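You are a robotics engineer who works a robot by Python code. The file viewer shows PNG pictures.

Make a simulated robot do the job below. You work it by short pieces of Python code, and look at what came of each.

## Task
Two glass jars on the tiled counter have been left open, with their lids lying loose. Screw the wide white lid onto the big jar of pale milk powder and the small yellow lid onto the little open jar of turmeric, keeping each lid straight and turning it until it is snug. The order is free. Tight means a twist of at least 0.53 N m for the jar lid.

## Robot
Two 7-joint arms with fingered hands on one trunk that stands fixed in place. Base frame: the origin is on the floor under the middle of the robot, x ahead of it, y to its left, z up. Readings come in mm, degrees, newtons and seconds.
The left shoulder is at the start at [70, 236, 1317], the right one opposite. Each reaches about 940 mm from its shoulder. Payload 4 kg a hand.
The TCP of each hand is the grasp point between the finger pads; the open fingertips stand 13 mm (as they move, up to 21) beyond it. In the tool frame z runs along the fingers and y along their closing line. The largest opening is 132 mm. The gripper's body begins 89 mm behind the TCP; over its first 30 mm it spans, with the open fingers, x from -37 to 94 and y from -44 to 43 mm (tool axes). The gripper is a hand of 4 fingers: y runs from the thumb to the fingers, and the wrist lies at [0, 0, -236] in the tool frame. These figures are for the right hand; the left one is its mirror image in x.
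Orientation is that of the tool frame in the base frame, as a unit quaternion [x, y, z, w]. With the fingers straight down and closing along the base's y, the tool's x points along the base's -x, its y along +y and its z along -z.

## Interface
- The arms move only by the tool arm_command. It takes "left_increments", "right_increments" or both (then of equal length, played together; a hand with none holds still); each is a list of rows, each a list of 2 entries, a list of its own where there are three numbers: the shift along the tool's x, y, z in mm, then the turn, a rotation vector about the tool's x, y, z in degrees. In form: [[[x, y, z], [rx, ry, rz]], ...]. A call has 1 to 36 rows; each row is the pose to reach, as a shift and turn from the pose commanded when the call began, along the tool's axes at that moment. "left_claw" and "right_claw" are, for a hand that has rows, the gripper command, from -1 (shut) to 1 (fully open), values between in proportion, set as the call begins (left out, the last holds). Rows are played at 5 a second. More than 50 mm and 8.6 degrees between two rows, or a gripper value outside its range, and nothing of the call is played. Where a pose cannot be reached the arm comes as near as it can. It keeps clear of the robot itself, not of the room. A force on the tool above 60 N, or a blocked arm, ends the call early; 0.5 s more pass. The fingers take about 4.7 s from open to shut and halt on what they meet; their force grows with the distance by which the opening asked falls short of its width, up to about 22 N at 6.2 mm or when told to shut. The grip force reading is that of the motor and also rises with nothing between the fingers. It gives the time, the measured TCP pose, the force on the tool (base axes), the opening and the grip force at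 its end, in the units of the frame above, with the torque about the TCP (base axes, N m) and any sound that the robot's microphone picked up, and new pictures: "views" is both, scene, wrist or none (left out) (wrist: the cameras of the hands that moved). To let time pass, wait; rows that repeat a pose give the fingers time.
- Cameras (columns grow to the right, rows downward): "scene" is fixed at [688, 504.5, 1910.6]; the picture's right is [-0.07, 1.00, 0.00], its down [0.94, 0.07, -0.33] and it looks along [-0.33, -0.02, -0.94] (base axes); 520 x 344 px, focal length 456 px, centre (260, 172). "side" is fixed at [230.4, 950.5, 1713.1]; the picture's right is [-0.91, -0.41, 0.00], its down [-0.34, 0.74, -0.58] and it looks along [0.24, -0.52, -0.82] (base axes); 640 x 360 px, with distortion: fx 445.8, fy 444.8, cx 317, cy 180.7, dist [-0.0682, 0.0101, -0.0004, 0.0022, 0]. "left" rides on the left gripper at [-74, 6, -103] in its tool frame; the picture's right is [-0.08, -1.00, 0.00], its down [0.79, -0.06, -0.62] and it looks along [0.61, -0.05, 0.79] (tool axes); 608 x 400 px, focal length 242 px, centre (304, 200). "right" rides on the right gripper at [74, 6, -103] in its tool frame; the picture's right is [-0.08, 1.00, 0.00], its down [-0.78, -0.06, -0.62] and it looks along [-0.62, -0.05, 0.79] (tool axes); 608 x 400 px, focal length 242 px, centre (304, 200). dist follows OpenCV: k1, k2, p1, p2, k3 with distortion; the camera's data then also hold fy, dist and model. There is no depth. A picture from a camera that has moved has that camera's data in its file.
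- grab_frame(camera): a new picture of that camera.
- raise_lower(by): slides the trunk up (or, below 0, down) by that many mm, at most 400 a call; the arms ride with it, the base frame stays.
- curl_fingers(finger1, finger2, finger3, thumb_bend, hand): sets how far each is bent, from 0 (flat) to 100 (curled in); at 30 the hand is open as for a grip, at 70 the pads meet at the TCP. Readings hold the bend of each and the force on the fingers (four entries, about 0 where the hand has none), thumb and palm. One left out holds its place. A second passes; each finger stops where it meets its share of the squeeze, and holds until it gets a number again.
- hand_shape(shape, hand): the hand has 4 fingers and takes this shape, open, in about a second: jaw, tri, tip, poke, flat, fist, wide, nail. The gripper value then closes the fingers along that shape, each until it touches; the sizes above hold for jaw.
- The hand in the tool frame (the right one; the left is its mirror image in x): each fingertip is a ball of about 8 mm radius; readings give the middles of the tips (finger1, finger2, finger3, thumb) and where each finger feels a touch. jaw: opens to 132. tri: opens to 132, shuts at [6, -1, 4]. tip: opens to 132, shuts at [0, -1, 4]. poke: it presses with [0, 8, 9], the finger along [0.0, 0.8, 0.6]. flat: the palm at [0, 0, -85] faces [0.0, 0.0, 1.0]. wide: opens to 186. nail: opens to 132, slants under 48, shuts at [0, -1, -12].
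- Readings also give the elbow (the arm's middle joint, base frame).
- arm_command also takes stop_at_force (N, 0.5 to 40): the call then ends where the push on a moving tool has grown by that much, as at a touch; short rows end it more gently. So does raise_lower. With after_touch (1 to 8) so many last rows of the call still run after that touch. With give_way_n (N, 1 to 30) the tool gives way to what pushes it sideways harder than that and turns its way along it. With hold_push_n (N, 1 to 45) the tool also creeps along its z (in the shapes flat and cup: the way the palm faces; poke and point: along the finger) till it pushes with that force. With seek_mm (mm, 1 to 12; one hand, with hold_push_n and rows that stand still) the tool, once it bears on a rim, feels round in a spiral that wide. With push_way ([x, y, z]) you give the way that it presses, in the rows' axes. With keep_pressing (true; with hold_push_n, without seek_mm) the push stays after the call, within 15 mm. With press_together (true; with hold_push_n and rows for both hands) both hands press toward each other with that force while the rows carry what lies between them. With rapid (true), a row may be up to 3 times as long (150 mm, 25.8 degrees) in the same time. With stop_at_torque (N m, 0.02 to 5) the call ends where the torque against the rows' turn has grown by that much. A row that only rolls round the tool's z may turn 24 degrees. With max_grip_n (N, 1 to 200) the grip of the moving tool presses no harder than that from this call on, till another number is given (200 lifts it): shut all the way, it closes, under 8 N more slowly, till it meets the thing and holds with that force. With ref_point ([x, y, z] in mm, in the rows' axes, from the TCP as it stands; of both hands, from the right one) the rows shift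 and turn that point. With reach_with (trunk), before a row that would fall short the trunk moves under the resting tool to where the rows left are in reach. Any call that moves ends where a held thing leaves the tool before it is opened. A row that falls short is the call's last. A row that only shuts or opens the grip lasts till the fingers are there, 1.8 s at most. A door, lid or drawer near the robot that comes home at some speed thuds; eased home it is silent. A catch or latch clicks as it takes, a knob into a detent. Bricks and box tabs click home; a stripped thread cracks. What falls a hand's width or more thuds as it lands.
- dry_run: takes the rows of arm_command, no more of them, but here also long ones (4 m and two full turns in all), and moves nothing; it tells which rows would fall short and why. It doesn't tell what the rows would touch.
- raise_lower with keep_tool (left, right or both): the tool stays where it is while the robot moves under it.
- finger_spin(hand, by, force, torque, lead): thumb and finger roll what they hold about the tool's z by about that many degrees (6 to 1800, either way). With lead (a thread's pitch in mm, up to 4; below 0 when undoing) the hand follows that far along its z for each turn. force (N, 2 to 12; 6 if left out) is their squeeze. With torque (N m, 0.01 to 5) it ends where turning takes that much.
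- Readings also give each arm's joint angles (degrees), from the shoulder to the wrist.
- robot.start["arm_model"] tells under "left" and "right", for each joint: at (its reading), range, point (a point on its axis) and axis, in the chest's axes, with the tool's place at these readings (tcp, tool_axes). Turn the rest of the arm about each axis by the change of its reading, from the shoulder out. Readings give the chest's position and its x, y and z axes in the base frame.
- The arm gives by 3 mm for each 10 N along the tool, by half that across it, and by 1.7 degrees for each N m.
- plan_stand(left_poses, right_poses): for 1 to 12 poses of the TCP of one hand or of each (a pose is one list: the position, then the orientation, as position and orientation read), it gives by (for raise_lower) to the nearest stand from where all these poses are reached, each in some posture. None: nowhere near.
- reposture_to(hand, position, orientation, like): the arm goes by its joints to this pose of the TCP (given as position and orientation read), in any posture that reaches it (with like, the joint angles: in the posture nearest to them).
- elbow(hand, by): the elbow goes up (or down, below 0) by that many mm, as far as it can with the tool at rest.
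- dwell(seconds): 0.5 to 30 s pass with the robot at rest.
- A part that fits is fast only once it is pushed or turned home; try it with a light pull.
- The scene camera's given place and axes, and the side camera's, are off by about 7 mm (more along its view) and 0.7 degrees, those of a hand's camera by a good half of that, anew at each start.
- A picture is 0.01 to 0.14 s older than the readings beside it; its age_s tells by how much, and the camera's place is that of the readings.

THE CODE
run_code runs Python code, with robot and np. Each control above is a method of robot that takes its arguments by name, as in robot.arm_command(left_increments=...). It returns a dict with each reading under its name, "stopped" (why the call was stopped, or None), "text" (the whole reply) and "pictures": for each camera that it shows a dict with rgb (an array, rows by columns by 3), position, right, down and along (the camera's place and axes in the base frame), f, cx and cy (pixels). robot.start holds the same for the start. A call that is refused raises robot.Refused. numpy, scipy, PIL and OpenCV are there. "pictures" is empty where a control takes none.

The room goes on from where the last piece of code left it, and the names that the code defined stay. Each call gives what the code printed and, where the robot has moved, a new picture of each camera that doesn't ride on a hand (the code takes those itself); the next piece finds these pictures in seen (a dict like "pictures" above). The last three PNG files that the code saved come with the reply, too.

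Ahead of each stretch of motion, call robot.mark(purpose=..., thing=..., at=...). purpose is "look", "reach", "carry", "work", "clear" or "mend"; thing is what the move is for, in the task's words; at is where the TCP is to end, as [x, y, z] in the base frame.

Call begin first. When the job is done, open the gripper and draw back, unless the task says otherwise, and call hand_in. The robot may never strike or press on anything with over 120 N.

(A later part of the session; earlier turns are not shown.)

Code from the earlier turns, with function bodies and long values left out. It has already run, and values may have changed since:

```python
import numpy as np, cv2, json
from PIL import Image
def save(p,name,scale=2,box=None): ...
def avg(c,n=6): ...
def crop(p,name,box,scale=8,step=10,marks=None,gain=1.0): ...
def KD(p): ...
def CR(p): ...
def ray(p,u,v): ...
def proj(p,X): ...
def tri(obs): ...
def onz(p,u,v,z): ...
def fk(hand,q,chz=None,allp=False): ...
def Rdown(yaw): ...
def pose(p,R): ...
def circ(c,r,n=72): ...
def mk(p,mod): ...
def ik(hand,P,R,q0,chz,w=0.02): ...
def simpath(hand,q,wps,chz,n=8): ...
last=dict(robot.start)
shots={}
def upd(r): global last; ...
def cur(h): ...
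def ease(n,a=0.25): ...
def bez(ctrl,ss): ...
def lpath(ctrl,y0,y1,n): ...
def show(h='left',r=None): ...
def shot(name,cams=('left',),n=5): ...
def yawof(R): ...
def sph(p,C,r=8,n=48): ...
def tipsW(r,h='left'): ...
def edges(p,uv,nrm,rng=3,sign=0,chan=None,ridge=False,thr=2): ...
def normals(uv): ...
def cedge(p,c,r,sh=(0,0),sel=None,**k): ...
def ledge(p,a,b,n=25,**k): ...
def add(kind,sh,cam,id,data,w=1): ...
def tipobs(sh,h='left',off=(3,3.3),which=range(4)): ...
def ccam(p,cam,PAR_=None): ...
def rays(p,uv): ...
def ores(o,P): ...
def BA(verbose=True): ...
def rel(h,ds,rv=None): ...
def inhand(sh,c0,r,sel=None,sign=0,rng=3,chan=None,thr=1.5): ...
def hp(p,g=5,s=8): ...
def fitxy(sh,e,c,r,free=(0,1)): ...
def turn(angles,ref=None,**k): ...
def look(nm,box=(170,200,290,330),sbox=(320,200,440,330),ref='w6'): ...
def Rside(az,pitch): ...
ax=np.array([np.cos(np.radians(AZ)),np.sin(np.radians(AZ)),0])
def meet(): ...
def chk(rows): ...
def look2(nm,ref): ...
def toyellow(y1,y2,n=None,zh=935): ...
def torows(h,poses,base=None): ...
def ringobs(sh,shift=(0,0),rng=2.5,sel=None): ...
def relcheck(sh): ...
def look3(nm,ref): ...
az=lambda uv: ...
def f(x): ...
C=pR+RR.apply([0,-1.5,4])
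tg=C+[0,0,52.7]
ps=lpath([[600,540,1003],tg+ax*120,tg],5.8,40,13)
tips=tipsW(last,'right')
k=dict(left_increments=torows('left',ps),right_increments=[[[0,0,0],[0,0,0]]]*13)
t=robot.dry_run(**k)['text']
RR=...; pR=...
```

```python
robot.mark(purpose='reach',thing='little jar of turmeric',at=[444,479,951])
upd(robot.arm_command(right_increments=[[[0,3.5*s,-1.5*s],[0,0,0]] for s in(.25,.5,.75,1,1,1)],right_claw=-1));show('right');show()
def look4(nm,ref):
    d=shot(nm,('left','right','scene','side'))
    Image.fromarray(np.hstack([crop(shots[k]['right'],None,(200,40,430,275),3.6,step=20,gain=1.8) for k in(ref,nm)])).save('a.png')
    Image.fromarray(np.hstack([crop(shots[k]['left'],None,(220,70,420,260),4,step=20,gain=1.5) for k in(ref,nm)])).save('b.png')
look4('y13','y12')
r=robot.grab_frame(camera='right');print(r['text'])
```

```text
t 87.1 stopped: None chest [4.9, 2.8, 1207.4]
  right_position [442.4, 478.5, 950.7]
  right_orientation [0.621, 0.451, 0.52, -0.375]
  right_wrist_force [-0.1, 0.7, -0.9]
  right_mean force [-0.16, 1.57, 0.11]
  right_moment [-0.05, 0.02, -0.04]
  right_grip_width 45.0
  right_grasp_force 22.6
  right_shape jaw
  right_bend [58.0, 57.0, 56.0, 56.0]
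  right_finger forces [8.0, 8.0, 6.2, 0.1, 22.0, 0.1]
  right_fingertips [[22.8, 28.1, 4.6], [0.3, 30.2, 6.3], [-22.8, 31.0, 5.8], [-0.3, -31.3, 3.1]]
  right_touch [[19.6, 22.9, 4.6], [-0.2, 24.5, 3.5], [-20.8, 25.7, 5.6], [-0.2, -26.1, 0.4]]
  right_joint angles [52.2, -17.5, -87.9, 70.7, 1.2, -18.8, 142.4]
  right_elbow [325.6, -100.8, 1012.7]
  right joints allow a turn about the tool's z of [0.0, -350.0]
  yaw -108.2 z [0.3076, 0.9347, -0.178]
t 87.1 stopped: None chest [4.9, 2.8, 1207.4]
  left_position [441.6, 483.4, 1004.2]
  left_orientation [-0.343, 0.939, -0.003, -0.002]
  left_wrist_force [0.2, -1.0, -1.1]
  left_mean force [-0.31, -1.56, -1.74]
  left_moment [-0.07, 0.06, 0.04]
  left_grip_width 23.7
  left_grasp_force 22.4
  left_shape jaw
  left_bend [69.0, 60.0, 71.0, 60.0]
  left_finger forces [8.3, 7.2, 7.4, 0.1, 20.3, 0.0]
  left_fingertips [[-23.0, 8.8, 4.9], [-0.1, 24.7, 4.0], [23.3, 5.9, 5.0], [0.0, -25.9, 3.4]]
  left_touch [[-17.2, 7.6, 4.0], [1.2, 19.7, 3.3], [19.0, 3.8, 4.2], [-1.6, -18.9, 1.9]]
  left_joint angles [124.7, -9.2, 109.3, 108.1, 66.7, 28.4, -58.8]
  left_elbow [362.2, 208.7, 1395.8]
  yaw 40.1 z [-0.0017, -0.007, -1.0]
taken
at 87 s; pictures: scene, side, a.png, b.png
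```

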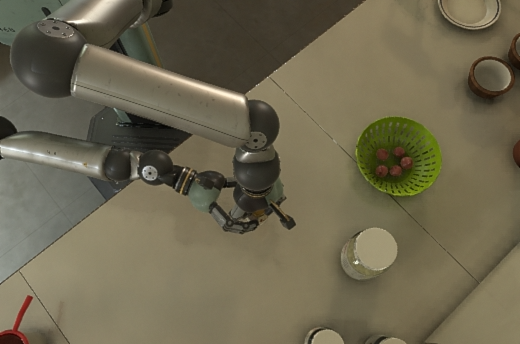

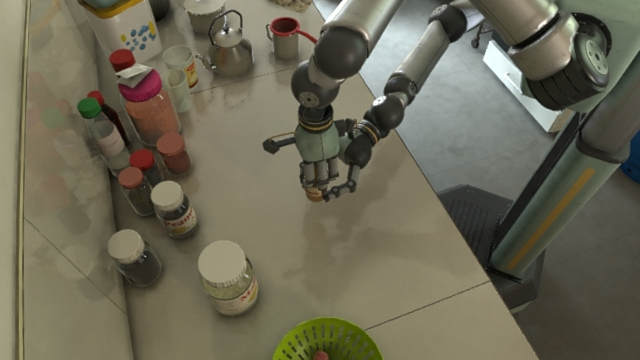

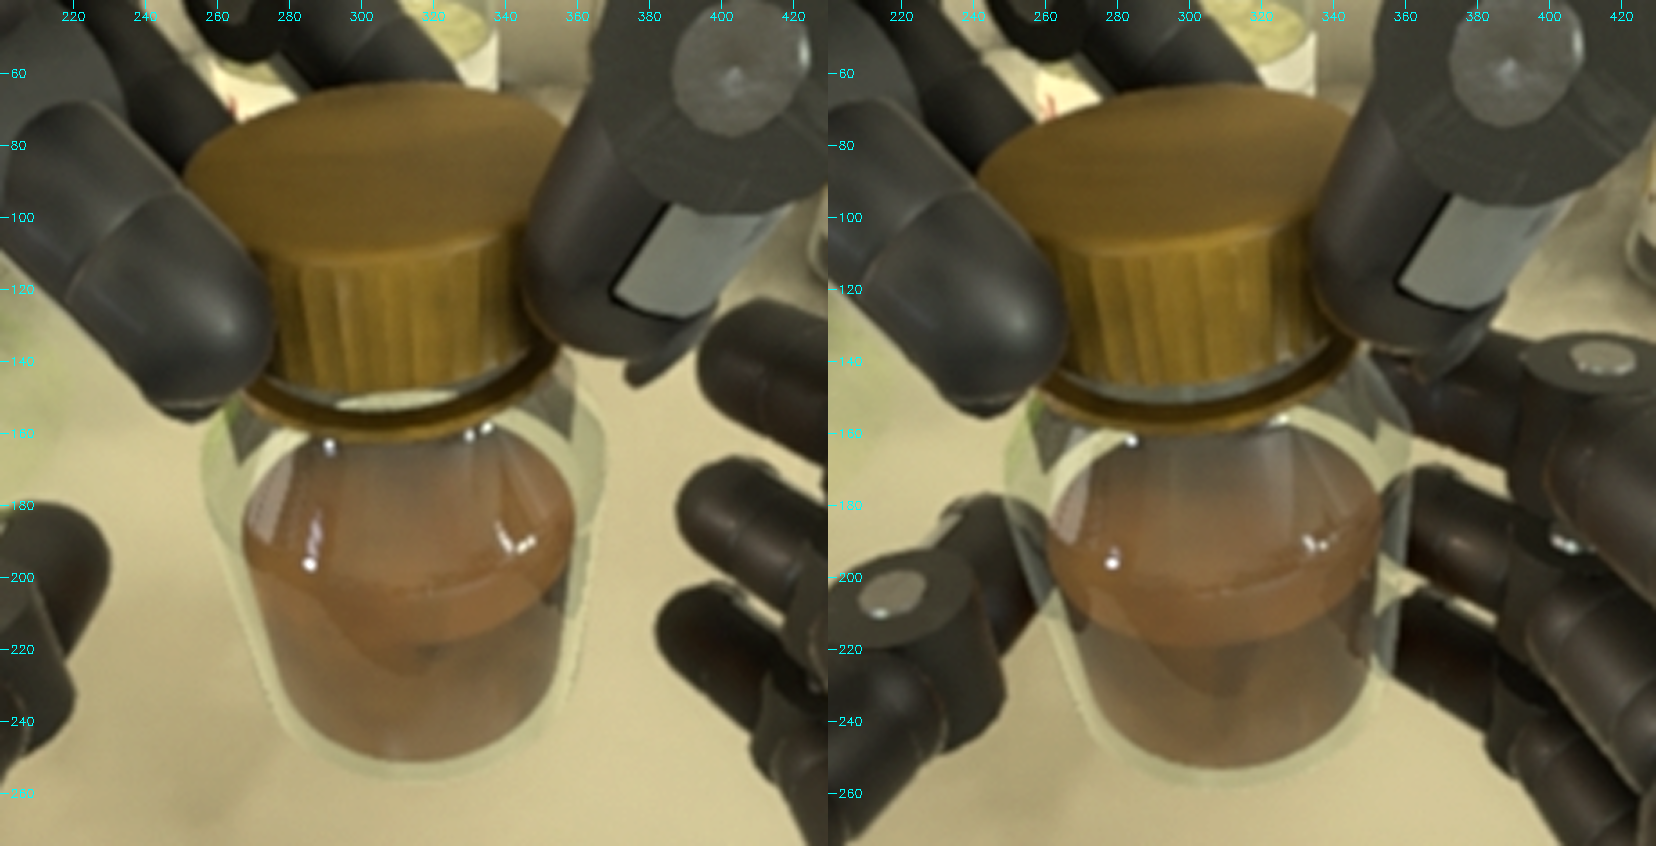

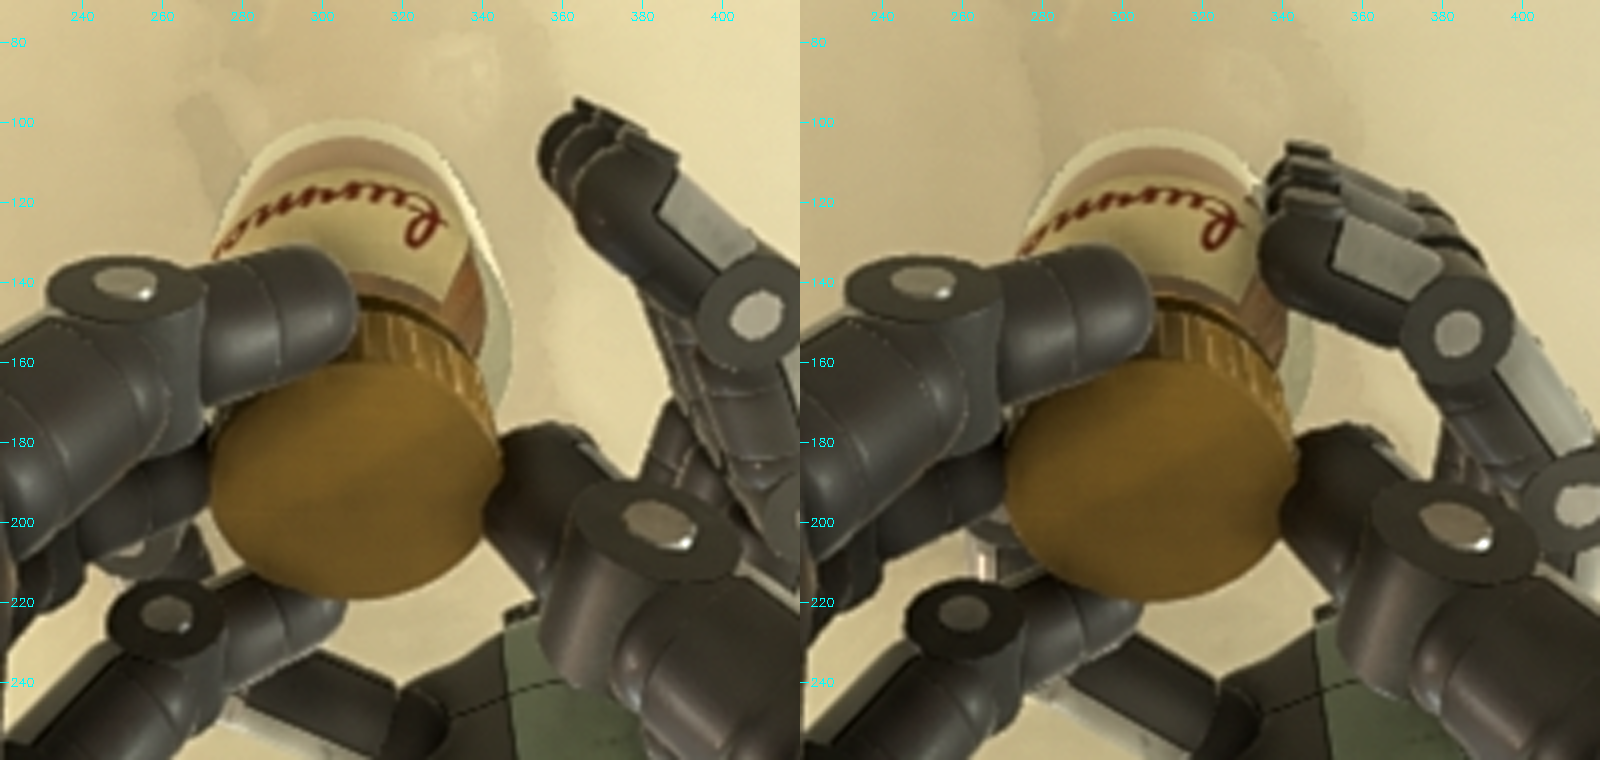

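```python
robot.mark(purpose='work',thing='small yellow lid',at=[442,483,1004])
rows=[[[0,0,a*3/360],[0,0,float(a)]] for a in np.arange(4,97,4)]
print(robot.dry_run(left_increments=rows)['text'])
upd(robot.arm_command(left_increments=rows,stop_at_torque=0.3));show();show('right')
look4('y14','y13')
```

```text
every row is in reach
left fingertips at the last pose, as now bent (base frame): [[461.0, 470.0, 998.0], [462.0, 498.0, 999.0], [433.0, 507.0, 998.0], [420.0, 470.0, 1000.0]]
t 91.5 stopped: stopped in row 14 (left hand): the torque grew by the amount asked; the commanded pose is now the measured one chest [4.8, 2.9, 1207.6]
  left_position [440.9, 483.4, 1003.8]
  left_orientation [0.109, 0.994, -0.004, 0.002]
  left_wrist_force [2.3, -0.7, -0.7]
  left_moment [-0.01, -0.03, 0.25]
  left_grip_width 23.2
  left_grasp_force 22.1
  left_shape jaw
  left_bend [69.0, 60.0, 71.0, 60.0]
  left_finger forces [8.6, 7.2, 7.1, 0.0, 18.8, 0.0]
  left_fingertips [[-22.8, 9.5, 4.7], [-0.2, 23.7, 4.3], [23.1, 5.3, 4.5], [0.0, -25.9, 3.4]]
  left_touch [[-19.1, 6.9, 4.7], [0.1, 19.7, 4.4], [17.8, 4.0, 4.4], [0.1, -18.1, 2.5]]
  left_joint angles [122.4, -9.6, 106.7, 107.8, 69.9, 26.7, -110.8]
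  left_elbow [368.4, 208.5, 1386.0]
  left joints allow a turn about the tool's z of [60.0, -300.0]
  stopped in row 14 (left hand) the torque grew by the amount asked; the commanded pose is now the measured one
  yaw -12.5 z [0.0031, -0.0084, -1.0]
t 91.5 stopped: stopped in row 14 (left hand): the torque grew by the amount asked; the commanded pose is now the measured one chest [4.8, 2.9, 1207.6]
  right_position [442.5, 478.3, 950.4]
  right_orientation [0.626, 0.446, 0.522, -0.37]
  right_wrist_force [-0.4, 0.2, 0.0]
  right_moment [-0.04, -0.01, -0.23]
  right_grip_width 45.0
  right_grasp_force 22.1
  right_shape jaw
  right_bend [59.0, 57.0, 57.0, 56.0]
  right_finger forces [7.7, 7.3, 5.7, 0.0, 23.0, 0.0]
  right_fingertips [[22.4, 26.9, 5.0], [-0.1, 28.8, 6.0], [-22.9, 30.6, 4.6], [0.2, -33.2, 2.1]]
  right_touch [[20.4, 22.6, 3.9], [-0.1, 24.1, 3.5], [-20.9, 24.3, 4.0], [0.6, -26.6, 2.6]]
  right_joint angles [51.8, -17.7, -88.1, 71.0, 2.1, -20.0, 142.1]
  right_elbow [322.3, -100.5, 1010.3]
  stopped in row 14 (left hand) the torque grew by the amount asked; the commanded pose is now the measured one
  yaw -109.2 z [0.3234, 0.9287, -0.1814]
at 91 s; pictures: scene, side, a.png, b.png
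```

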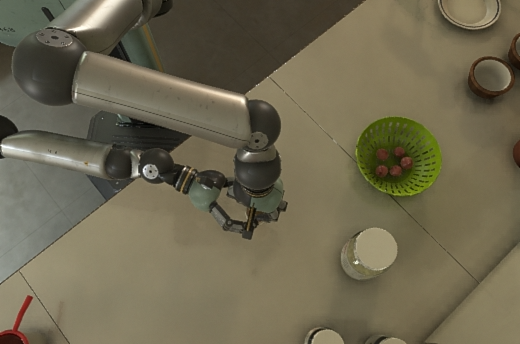

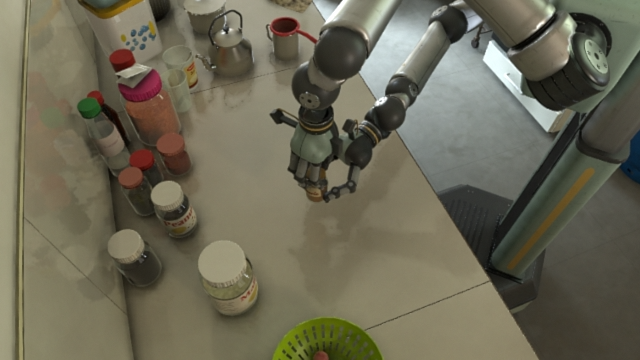

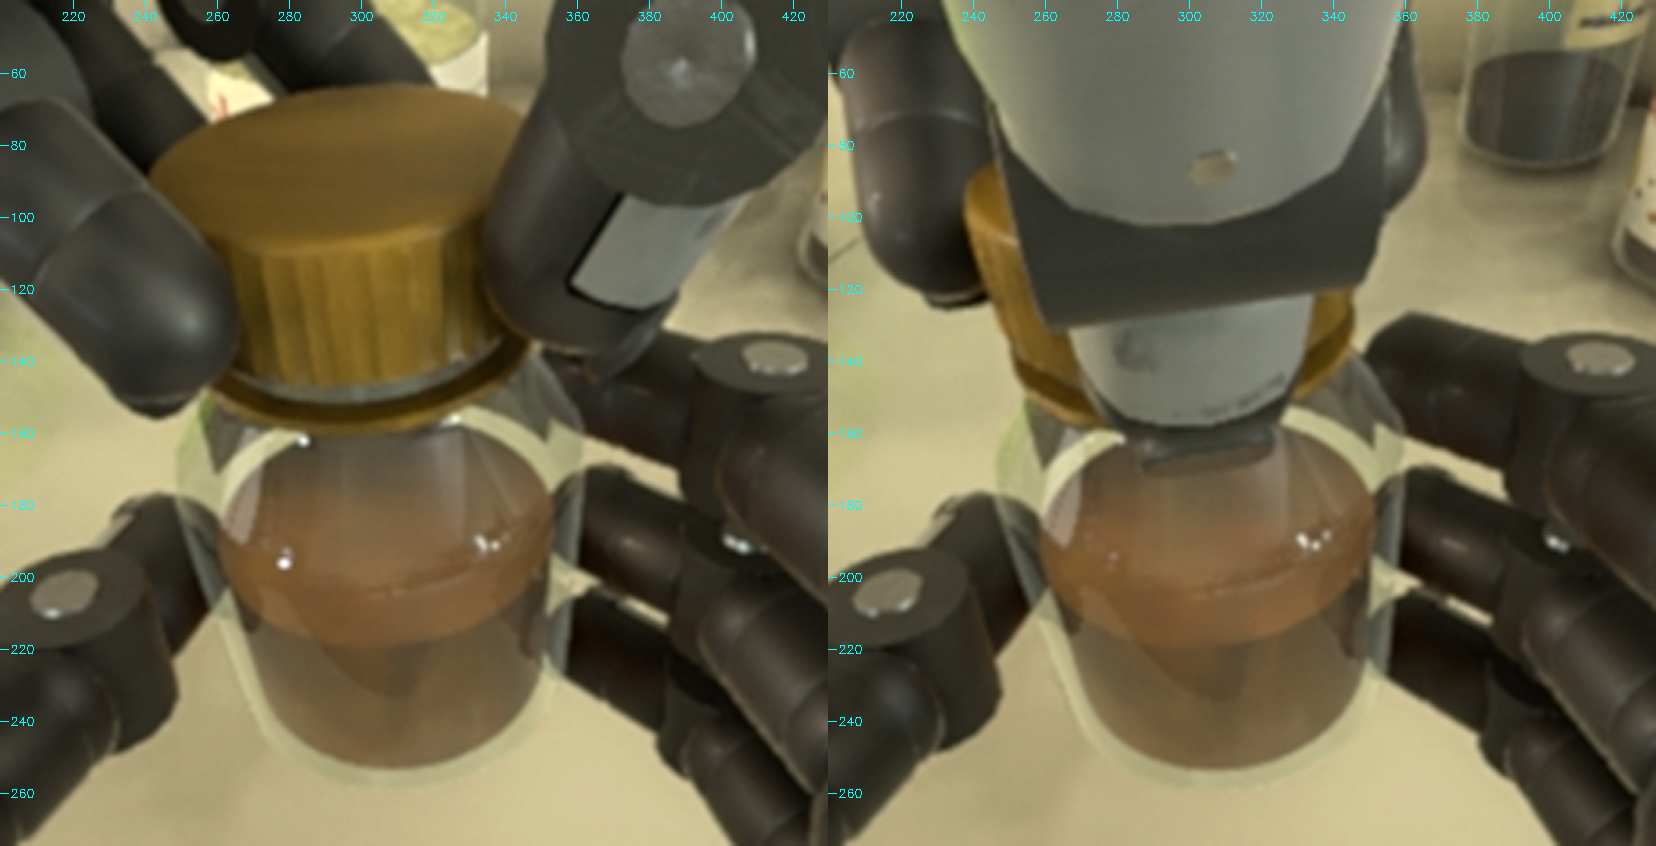

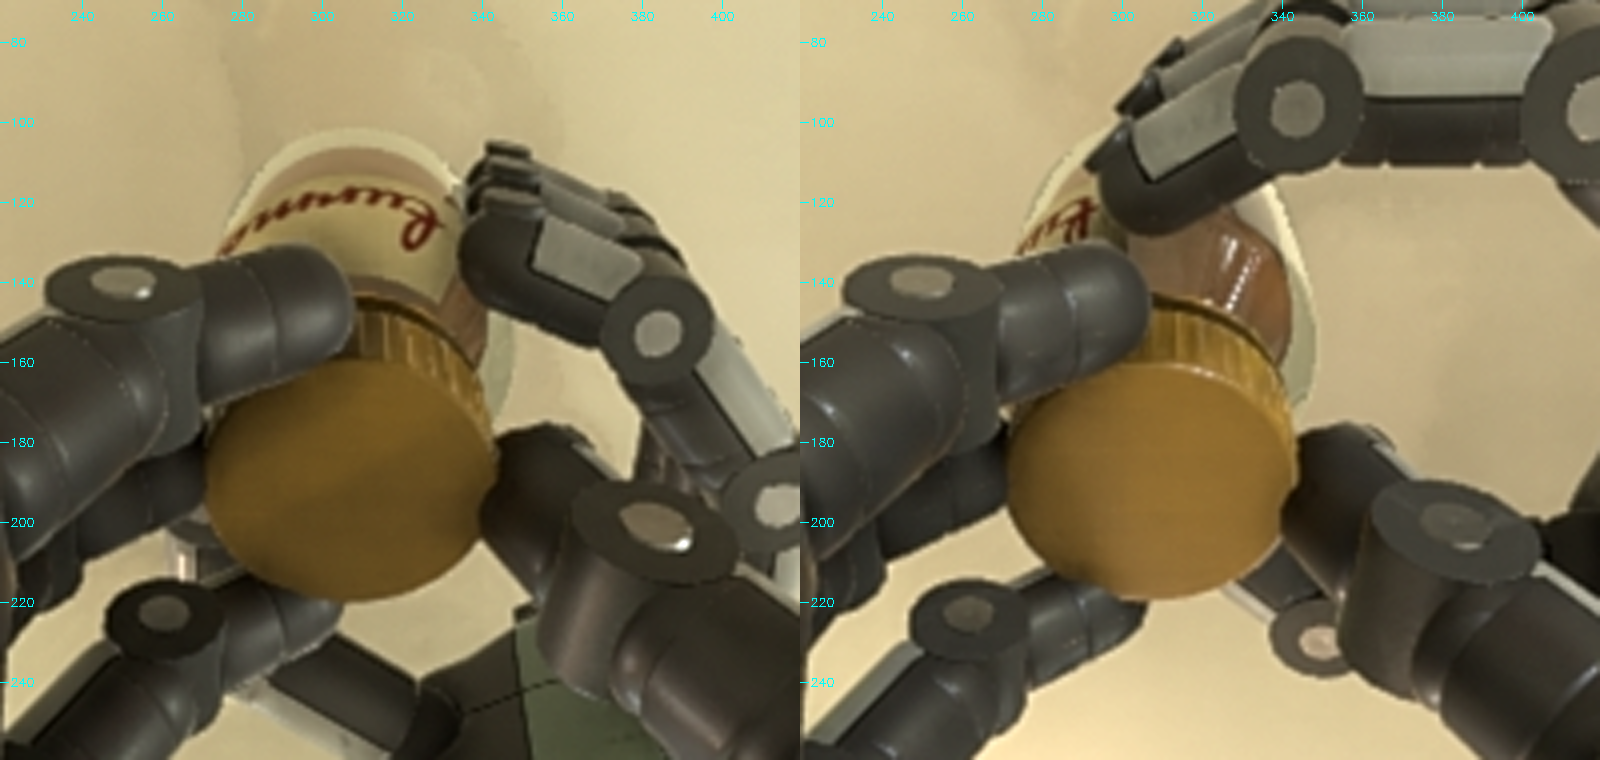

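```python
turn([1.5,3,4.5,6,7.5],stop_at_torque=0.48);show();show('right')
look4('y15','y14')
```

```text
t 92.8 stopped: None chest [5.0, 2.9, 1207.2]
  left_position [441.0, 483.7, 1003.7]
  left_orientation [0.173, 0.985, -0.003, 0.002]
  left_wrist_force [0.7, -0.1, -2.6]
  left_moment [-0.01, -0.07, 0.41]
  left_grip_width 23.1
  left_grasp_force 22.3
  left_shape jaw
  left_bend [69.0, 60.0, 71.0, 60.0]
  left_finger forces [9.1, 7.4, 7.7, 0.0, 19.3, 0.0]
  left_fingertips [[-22.8, 9.5, 4.7], [-0.2, 23.7, 4.3], [23.1, 5.3, 4.5], [0.0, -25.9, 3.4]]
  left_touch [[-18.9, 6.9, 5.2], [-0.5, 19.4, 2.5], [18.5, 3.5, 4.1], [0.1, -18.7, 2.4]]
  left_joint angles [124.3, -9.0, 108.8, 108.1, 67.2, 27.9, -119.0]
  left_elbow [365.1, 206.4, 1395.7]
  left joints allow a turn about the tool's z of [50.0, -310.0]
  yaw -19.9 z [0.0029, -0.0066, -1.0]
t 92.8 stopped: None chest [5.0, 2.9, 1207.2]
  right_position [442.6, 478.2, 950.3]
  right_orientation [0.627, 0.445, 0.522, -0.369]
  right_wrist_force [-1.1, -0.7, 0.1]
  right_moment [0.01, -0.03, -0.41]
  right_grip_width 45.0
  right_grasp_force 21.5
  right_shape jaw
  right_bend [59.0, 57.0, 57.0, 55.0]
  right_finger forces [7.8, 7.1, 5.6, 0.1, 23.3, 0.0]
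  right_fingertips [[22.4, 26.9, 5.0], [-0.1, 28.8, 6.0], [-22.9, 30.6, 4.6], [-0.4, -34.0, 4.5]]
  right_touch [[20.7, 22.3, 3.8], [-0.1, 22.5, 4.2], [-21.1, 25.2, 3.6], [-0.4, -28.0, 2.8]]
  right_joint angles [51.8, -17.7, -88.1, 71.1, 2.2, -20.3, 142.0]
  right_elbow [322.8, -101.0, 1008.6]
  yaw -109.4 z [0.3262, 0.9275, -0.1825]
at 93 s; pictures: scene, side, a.png, b.png
```

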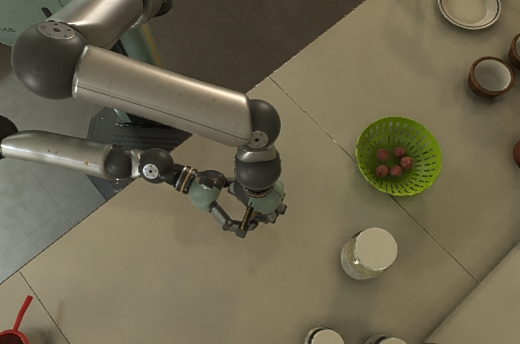

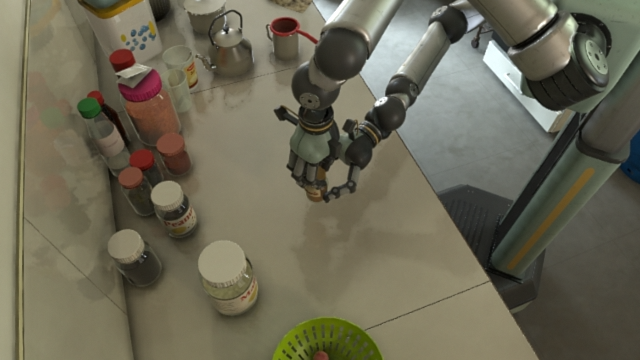

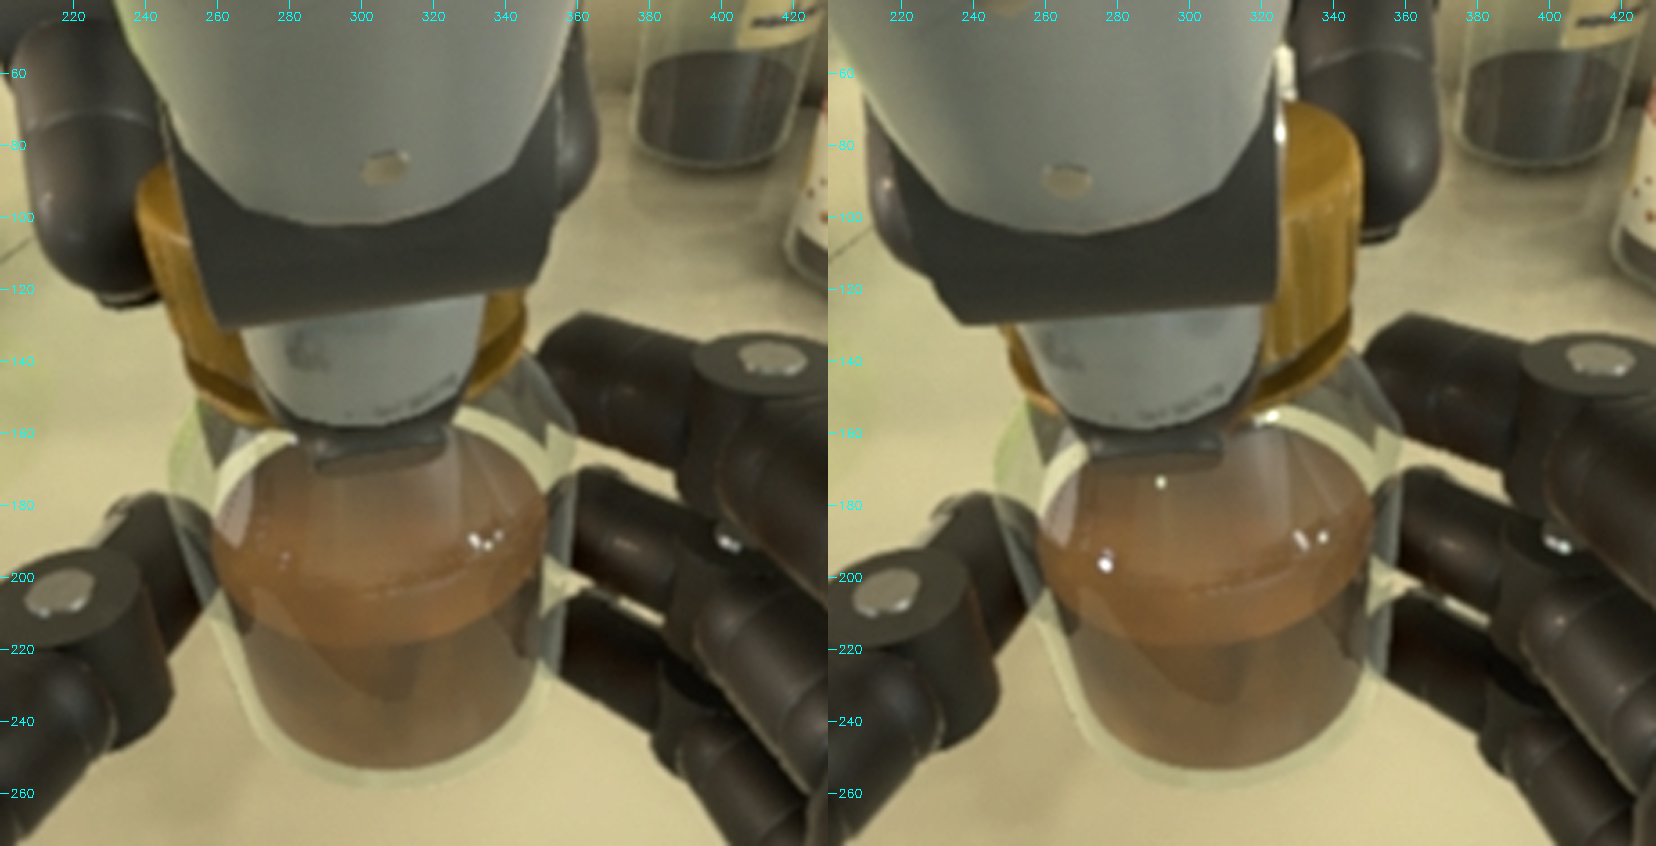

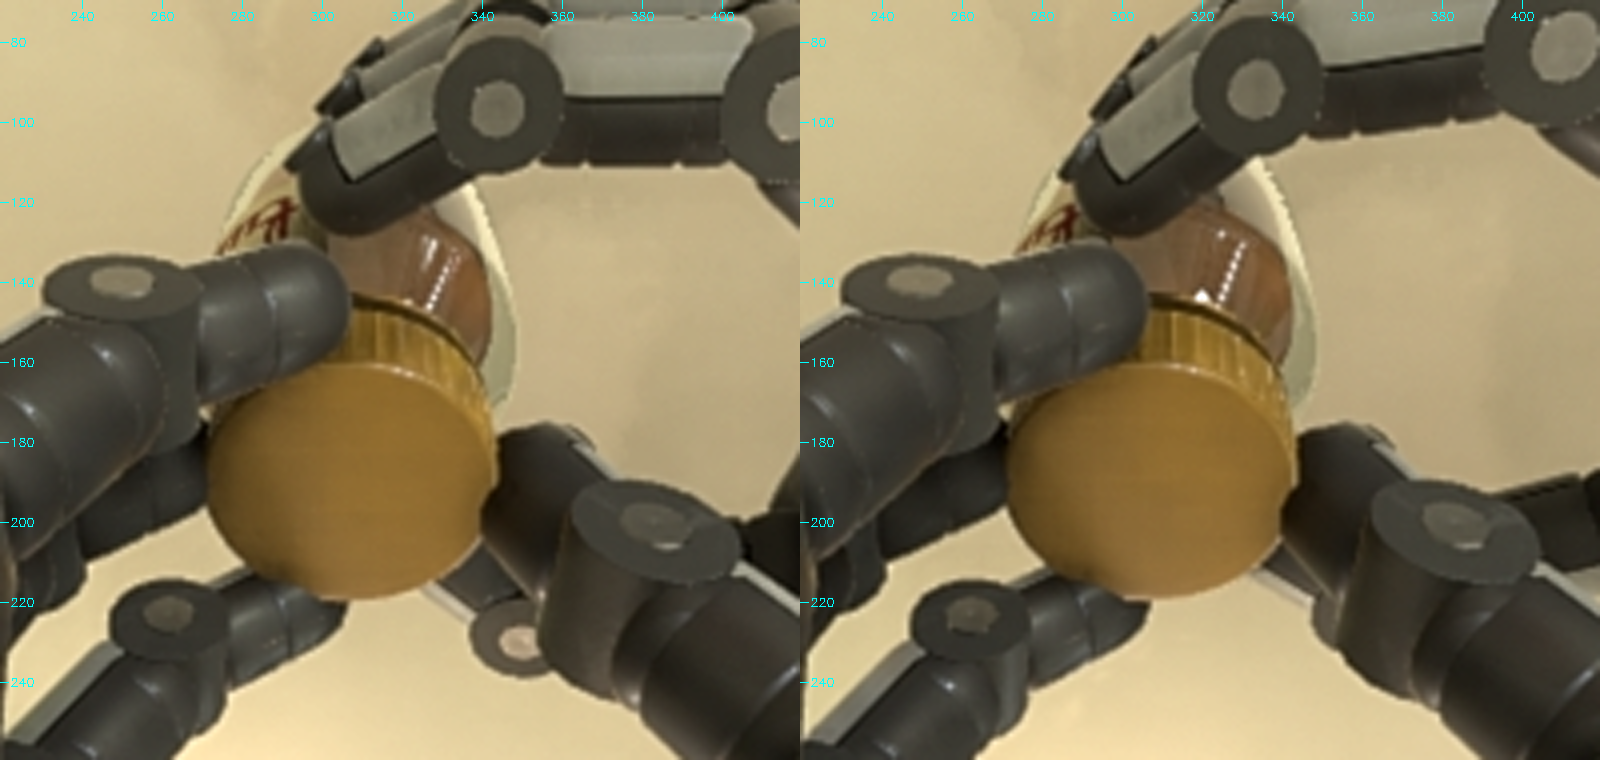

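```python
Image.fromarray(np.vstack([np.hstack([crop(f_(shots[k]['left']),None,(295,135,350,185),10,gain=g_) for k in('y13','y14','y15')]) for f_,g_ in((lambda p:p,1.8),(lambda p:hp(p,8,3),1))])).save('a.png')
print(last['text'])
```

```text
t: 92.8
left_position: [441.0, 483.7, 1003.7]
left_orientation: [0.173, 0.985, -0.003, 0.002]
left_wrist_force: [0.7, -0.1, -2.6]
left_moment: [-0.01, -0.07, 0.41]
left_grip_width: 23.1
left_grasp_force: 22.3
left_shape: jaw
left_bend: [69.0, 60.0, 71.0, 60.0]
left_finger forces: [9.1, 7.4, 7.7, 0.0, 19.3, 0.0]
left_fingertips: [[-22.8, 9.5, 4.7], [-0.2, 23.7, 4.3], [23.1, 5.3, 4.5], [0.0, -25.9, 3.4]]
left_touch: [[-18.9, 6.9, 5.2], [-0.5, 19.4, 2.5], [18.5, 3.5, 4.1], [0.1, -18.7, 2.4]]
left_joint angles: [124.3, -9.0, 108.8, 108.1, 67.2, 27.9, -119.0]
left_elbow: [365.1, 206.4, 1395.7]
right_position: [442.6, 478.2, 950.3]
right_orientation: [0.627, 0.445, 0.522, -0.369]
right_wrist_force: [-1.1, -0.7, 0.1]
right_moment: [0.01, -0.03, -0.41]
right_grip_width: 45.0
right_grasp_force: 21.5
right_shape: jaw
right_bend: [59.0, 57.0, 57.0, 55.0]
right_finger forces: [7.8, 7.1, 5.6, 0.1, 23.3, 0.0]
right_fingertips: [[22.4, 26.9, 5.0], [-0.1, 28.8, 6.0], [-22.9, 30.6, 4.6], [-0.4, -34.0, 4.5]]
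right_touch: [[20.7, 22.3, 3.8], [-0.1, 22.5, 4.2], [-21.1, 25.2, 3.6], [-0.4, -28.0, 2.8]]
right_joint angles: [51.8, -17.7, -88.1, 71.1, 2.2, -20.3, 142.0]
right_elbow: [322.8, -101.0, 1008.6]
left joints allow a turn about the tool's z of: [50.0, -310.0]
trunk travel left (down, up): [-687.0, 253.0]
chest position: [5.0, 2.9, 1207.2]
chest axes: [[1.0, 0.0, -0.0036], [0.0, 1.0, -0.0021], [0.0036, 0.0021, 1.0]]
at 93 s; pictures: a.png
```

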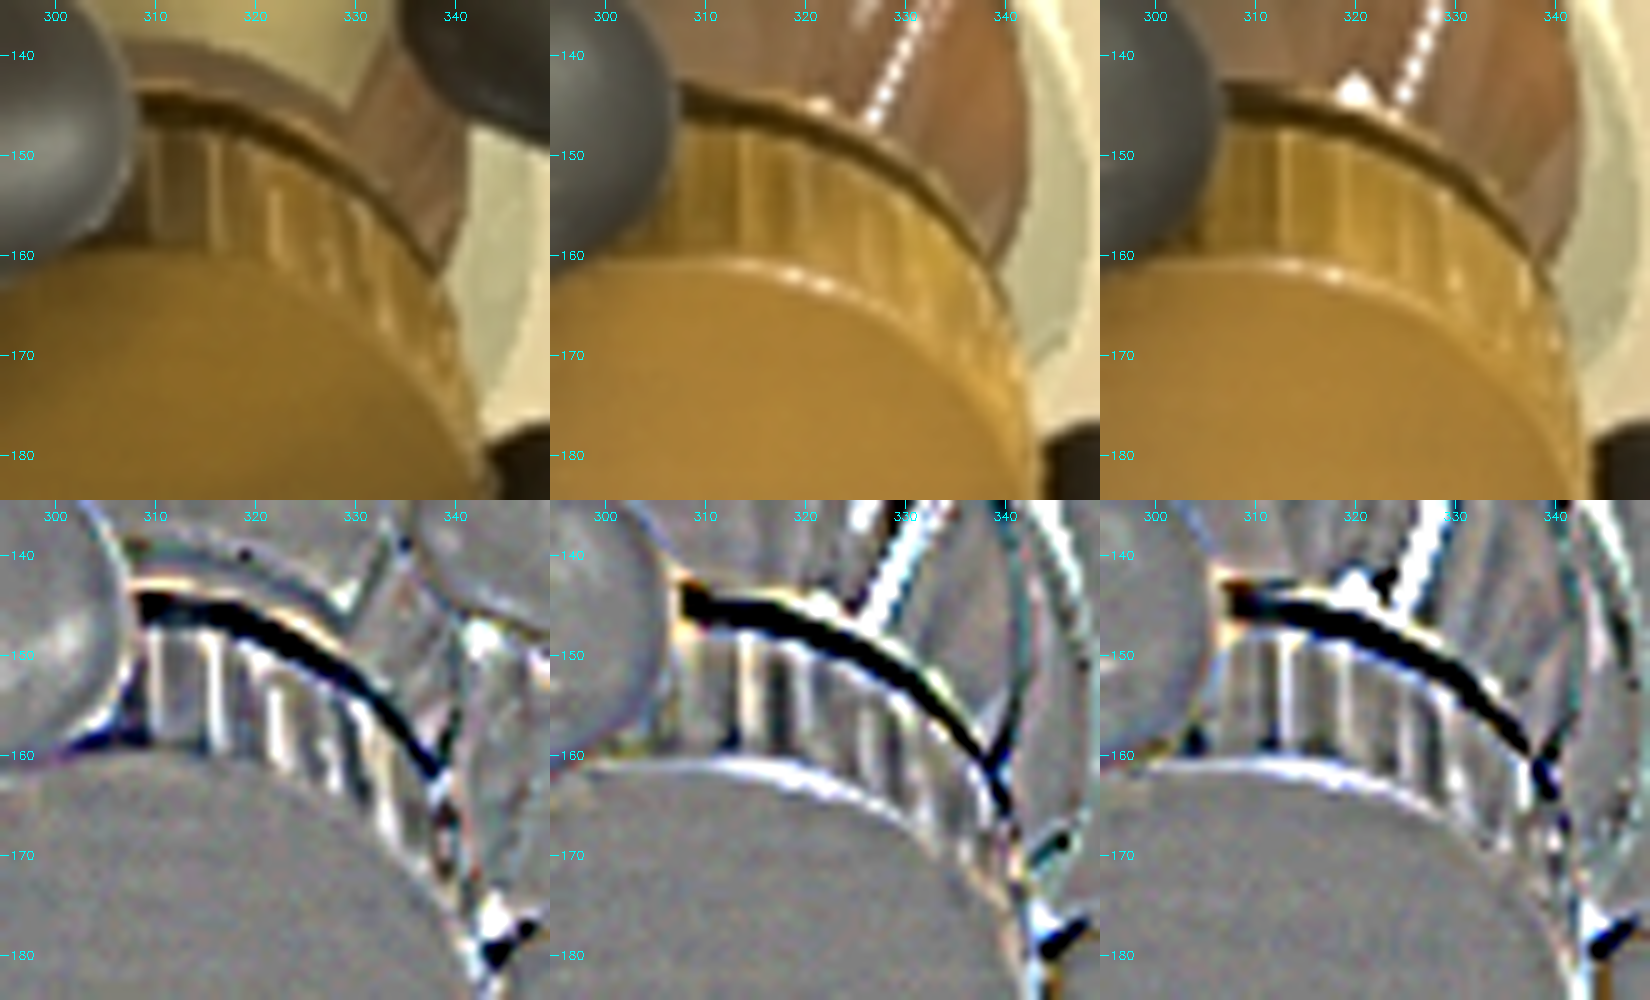

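```python
turn([2,4,6,8,10,12],stop_at_torque=0.27);show();show('right')
look4('y16','y15')
Image.fromarray(np.vstack([np.hstack([crop(f_(shots[k]['left']),None,(295,135,350,185),10,gain=g_) for k in('y14','y15','y16')]) for f_,g_ in((lambda p:p,1.8),(lambda p:hp(p,8,3),1))])).save('c.png')
```

```text
t 94.4 stopped: None chest [4.9, 2.9, 1207.2]
  left_position [440.5, 483.0, 1003.8]
  left_orientation [0.273, 0.962, -0.003, 0.005]
  left_wrist_force [1.7, -0.3, -2.1]
  left_moment [-0.01, -0.04, 0.5]
  left_grip_width 23.0
  left_grasp_force 22.4
  left_shape jaw
  left_bend [69.0, 60.0, 71.0, 60.0]
  left_finger forces [9.7, 7.8, 9.2, 0.0, 19.0, 0.1]
  left_fingertips [[-22.8, 9.5, 4.7], [-0.2, 23.7, 4.3], [23.1, 5.3, 4.5], [0.0, -25.9, 3.4]]
  left_touch [[-18.2, 6.8, 5.3], [-0.8, 19.3, 2.8], [17.4, 4.0, 4.3], [-0.1, -19.2, 1.9]]
  left_joint angles [123.0, -9.6, 107.2, 108.3, 69.1, 26.7, -130.5]
  left_elbow [365.1, 207.1, 1388.2]
  left joints allow a turn about the tool's z of [40.0, -320.0]
  yaw -31.7 z [0.008, -0.0085, -0.9999]
t 94.4 stopped: None chest [4.9, 2.9, 1207.2]
  right_position [442.7, 478.1, 950.5]
  right_orientation [0.627, 0.444, 0.522, -0.369]
  right_wrist_force [-0.8, -0.8, 1.3]
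  right_moment [0.04, 0.02, -0.49]
  right_grip_width 45.8
  right_grasp_force 22.0
  right_shape jaw
  right_bend [59.0, 58.0, 58.0, 55.0]
  right_finger forces [7.6, 7.3, 5.9, 0.0, 21.6, 0.0]
  right_fingertips [[22.7, 26.8, 4.2], [0.0, 27.5, 3.9], [-23.0, 28.6, 2.9], [-0.4, -34.0, 4.5]]
  right_touch [[20.5, 21.3, 4.5], [0.1, 22.6, 3.9], [-21.1, 24.2, 3.6], [-0.1, -27.6, 4.0]]
  right_joint angles [51.7, -17.7, -88.1, 71.1, 2.4, -20.4, 142.0]
  right_elbow [322.8, -101.0, 1008.6]
  yaw -109.4 z [0.3273, 0.9273, -0.1818]
at 94 s; pictures: scene, side, a.png, b.png, c.png
```

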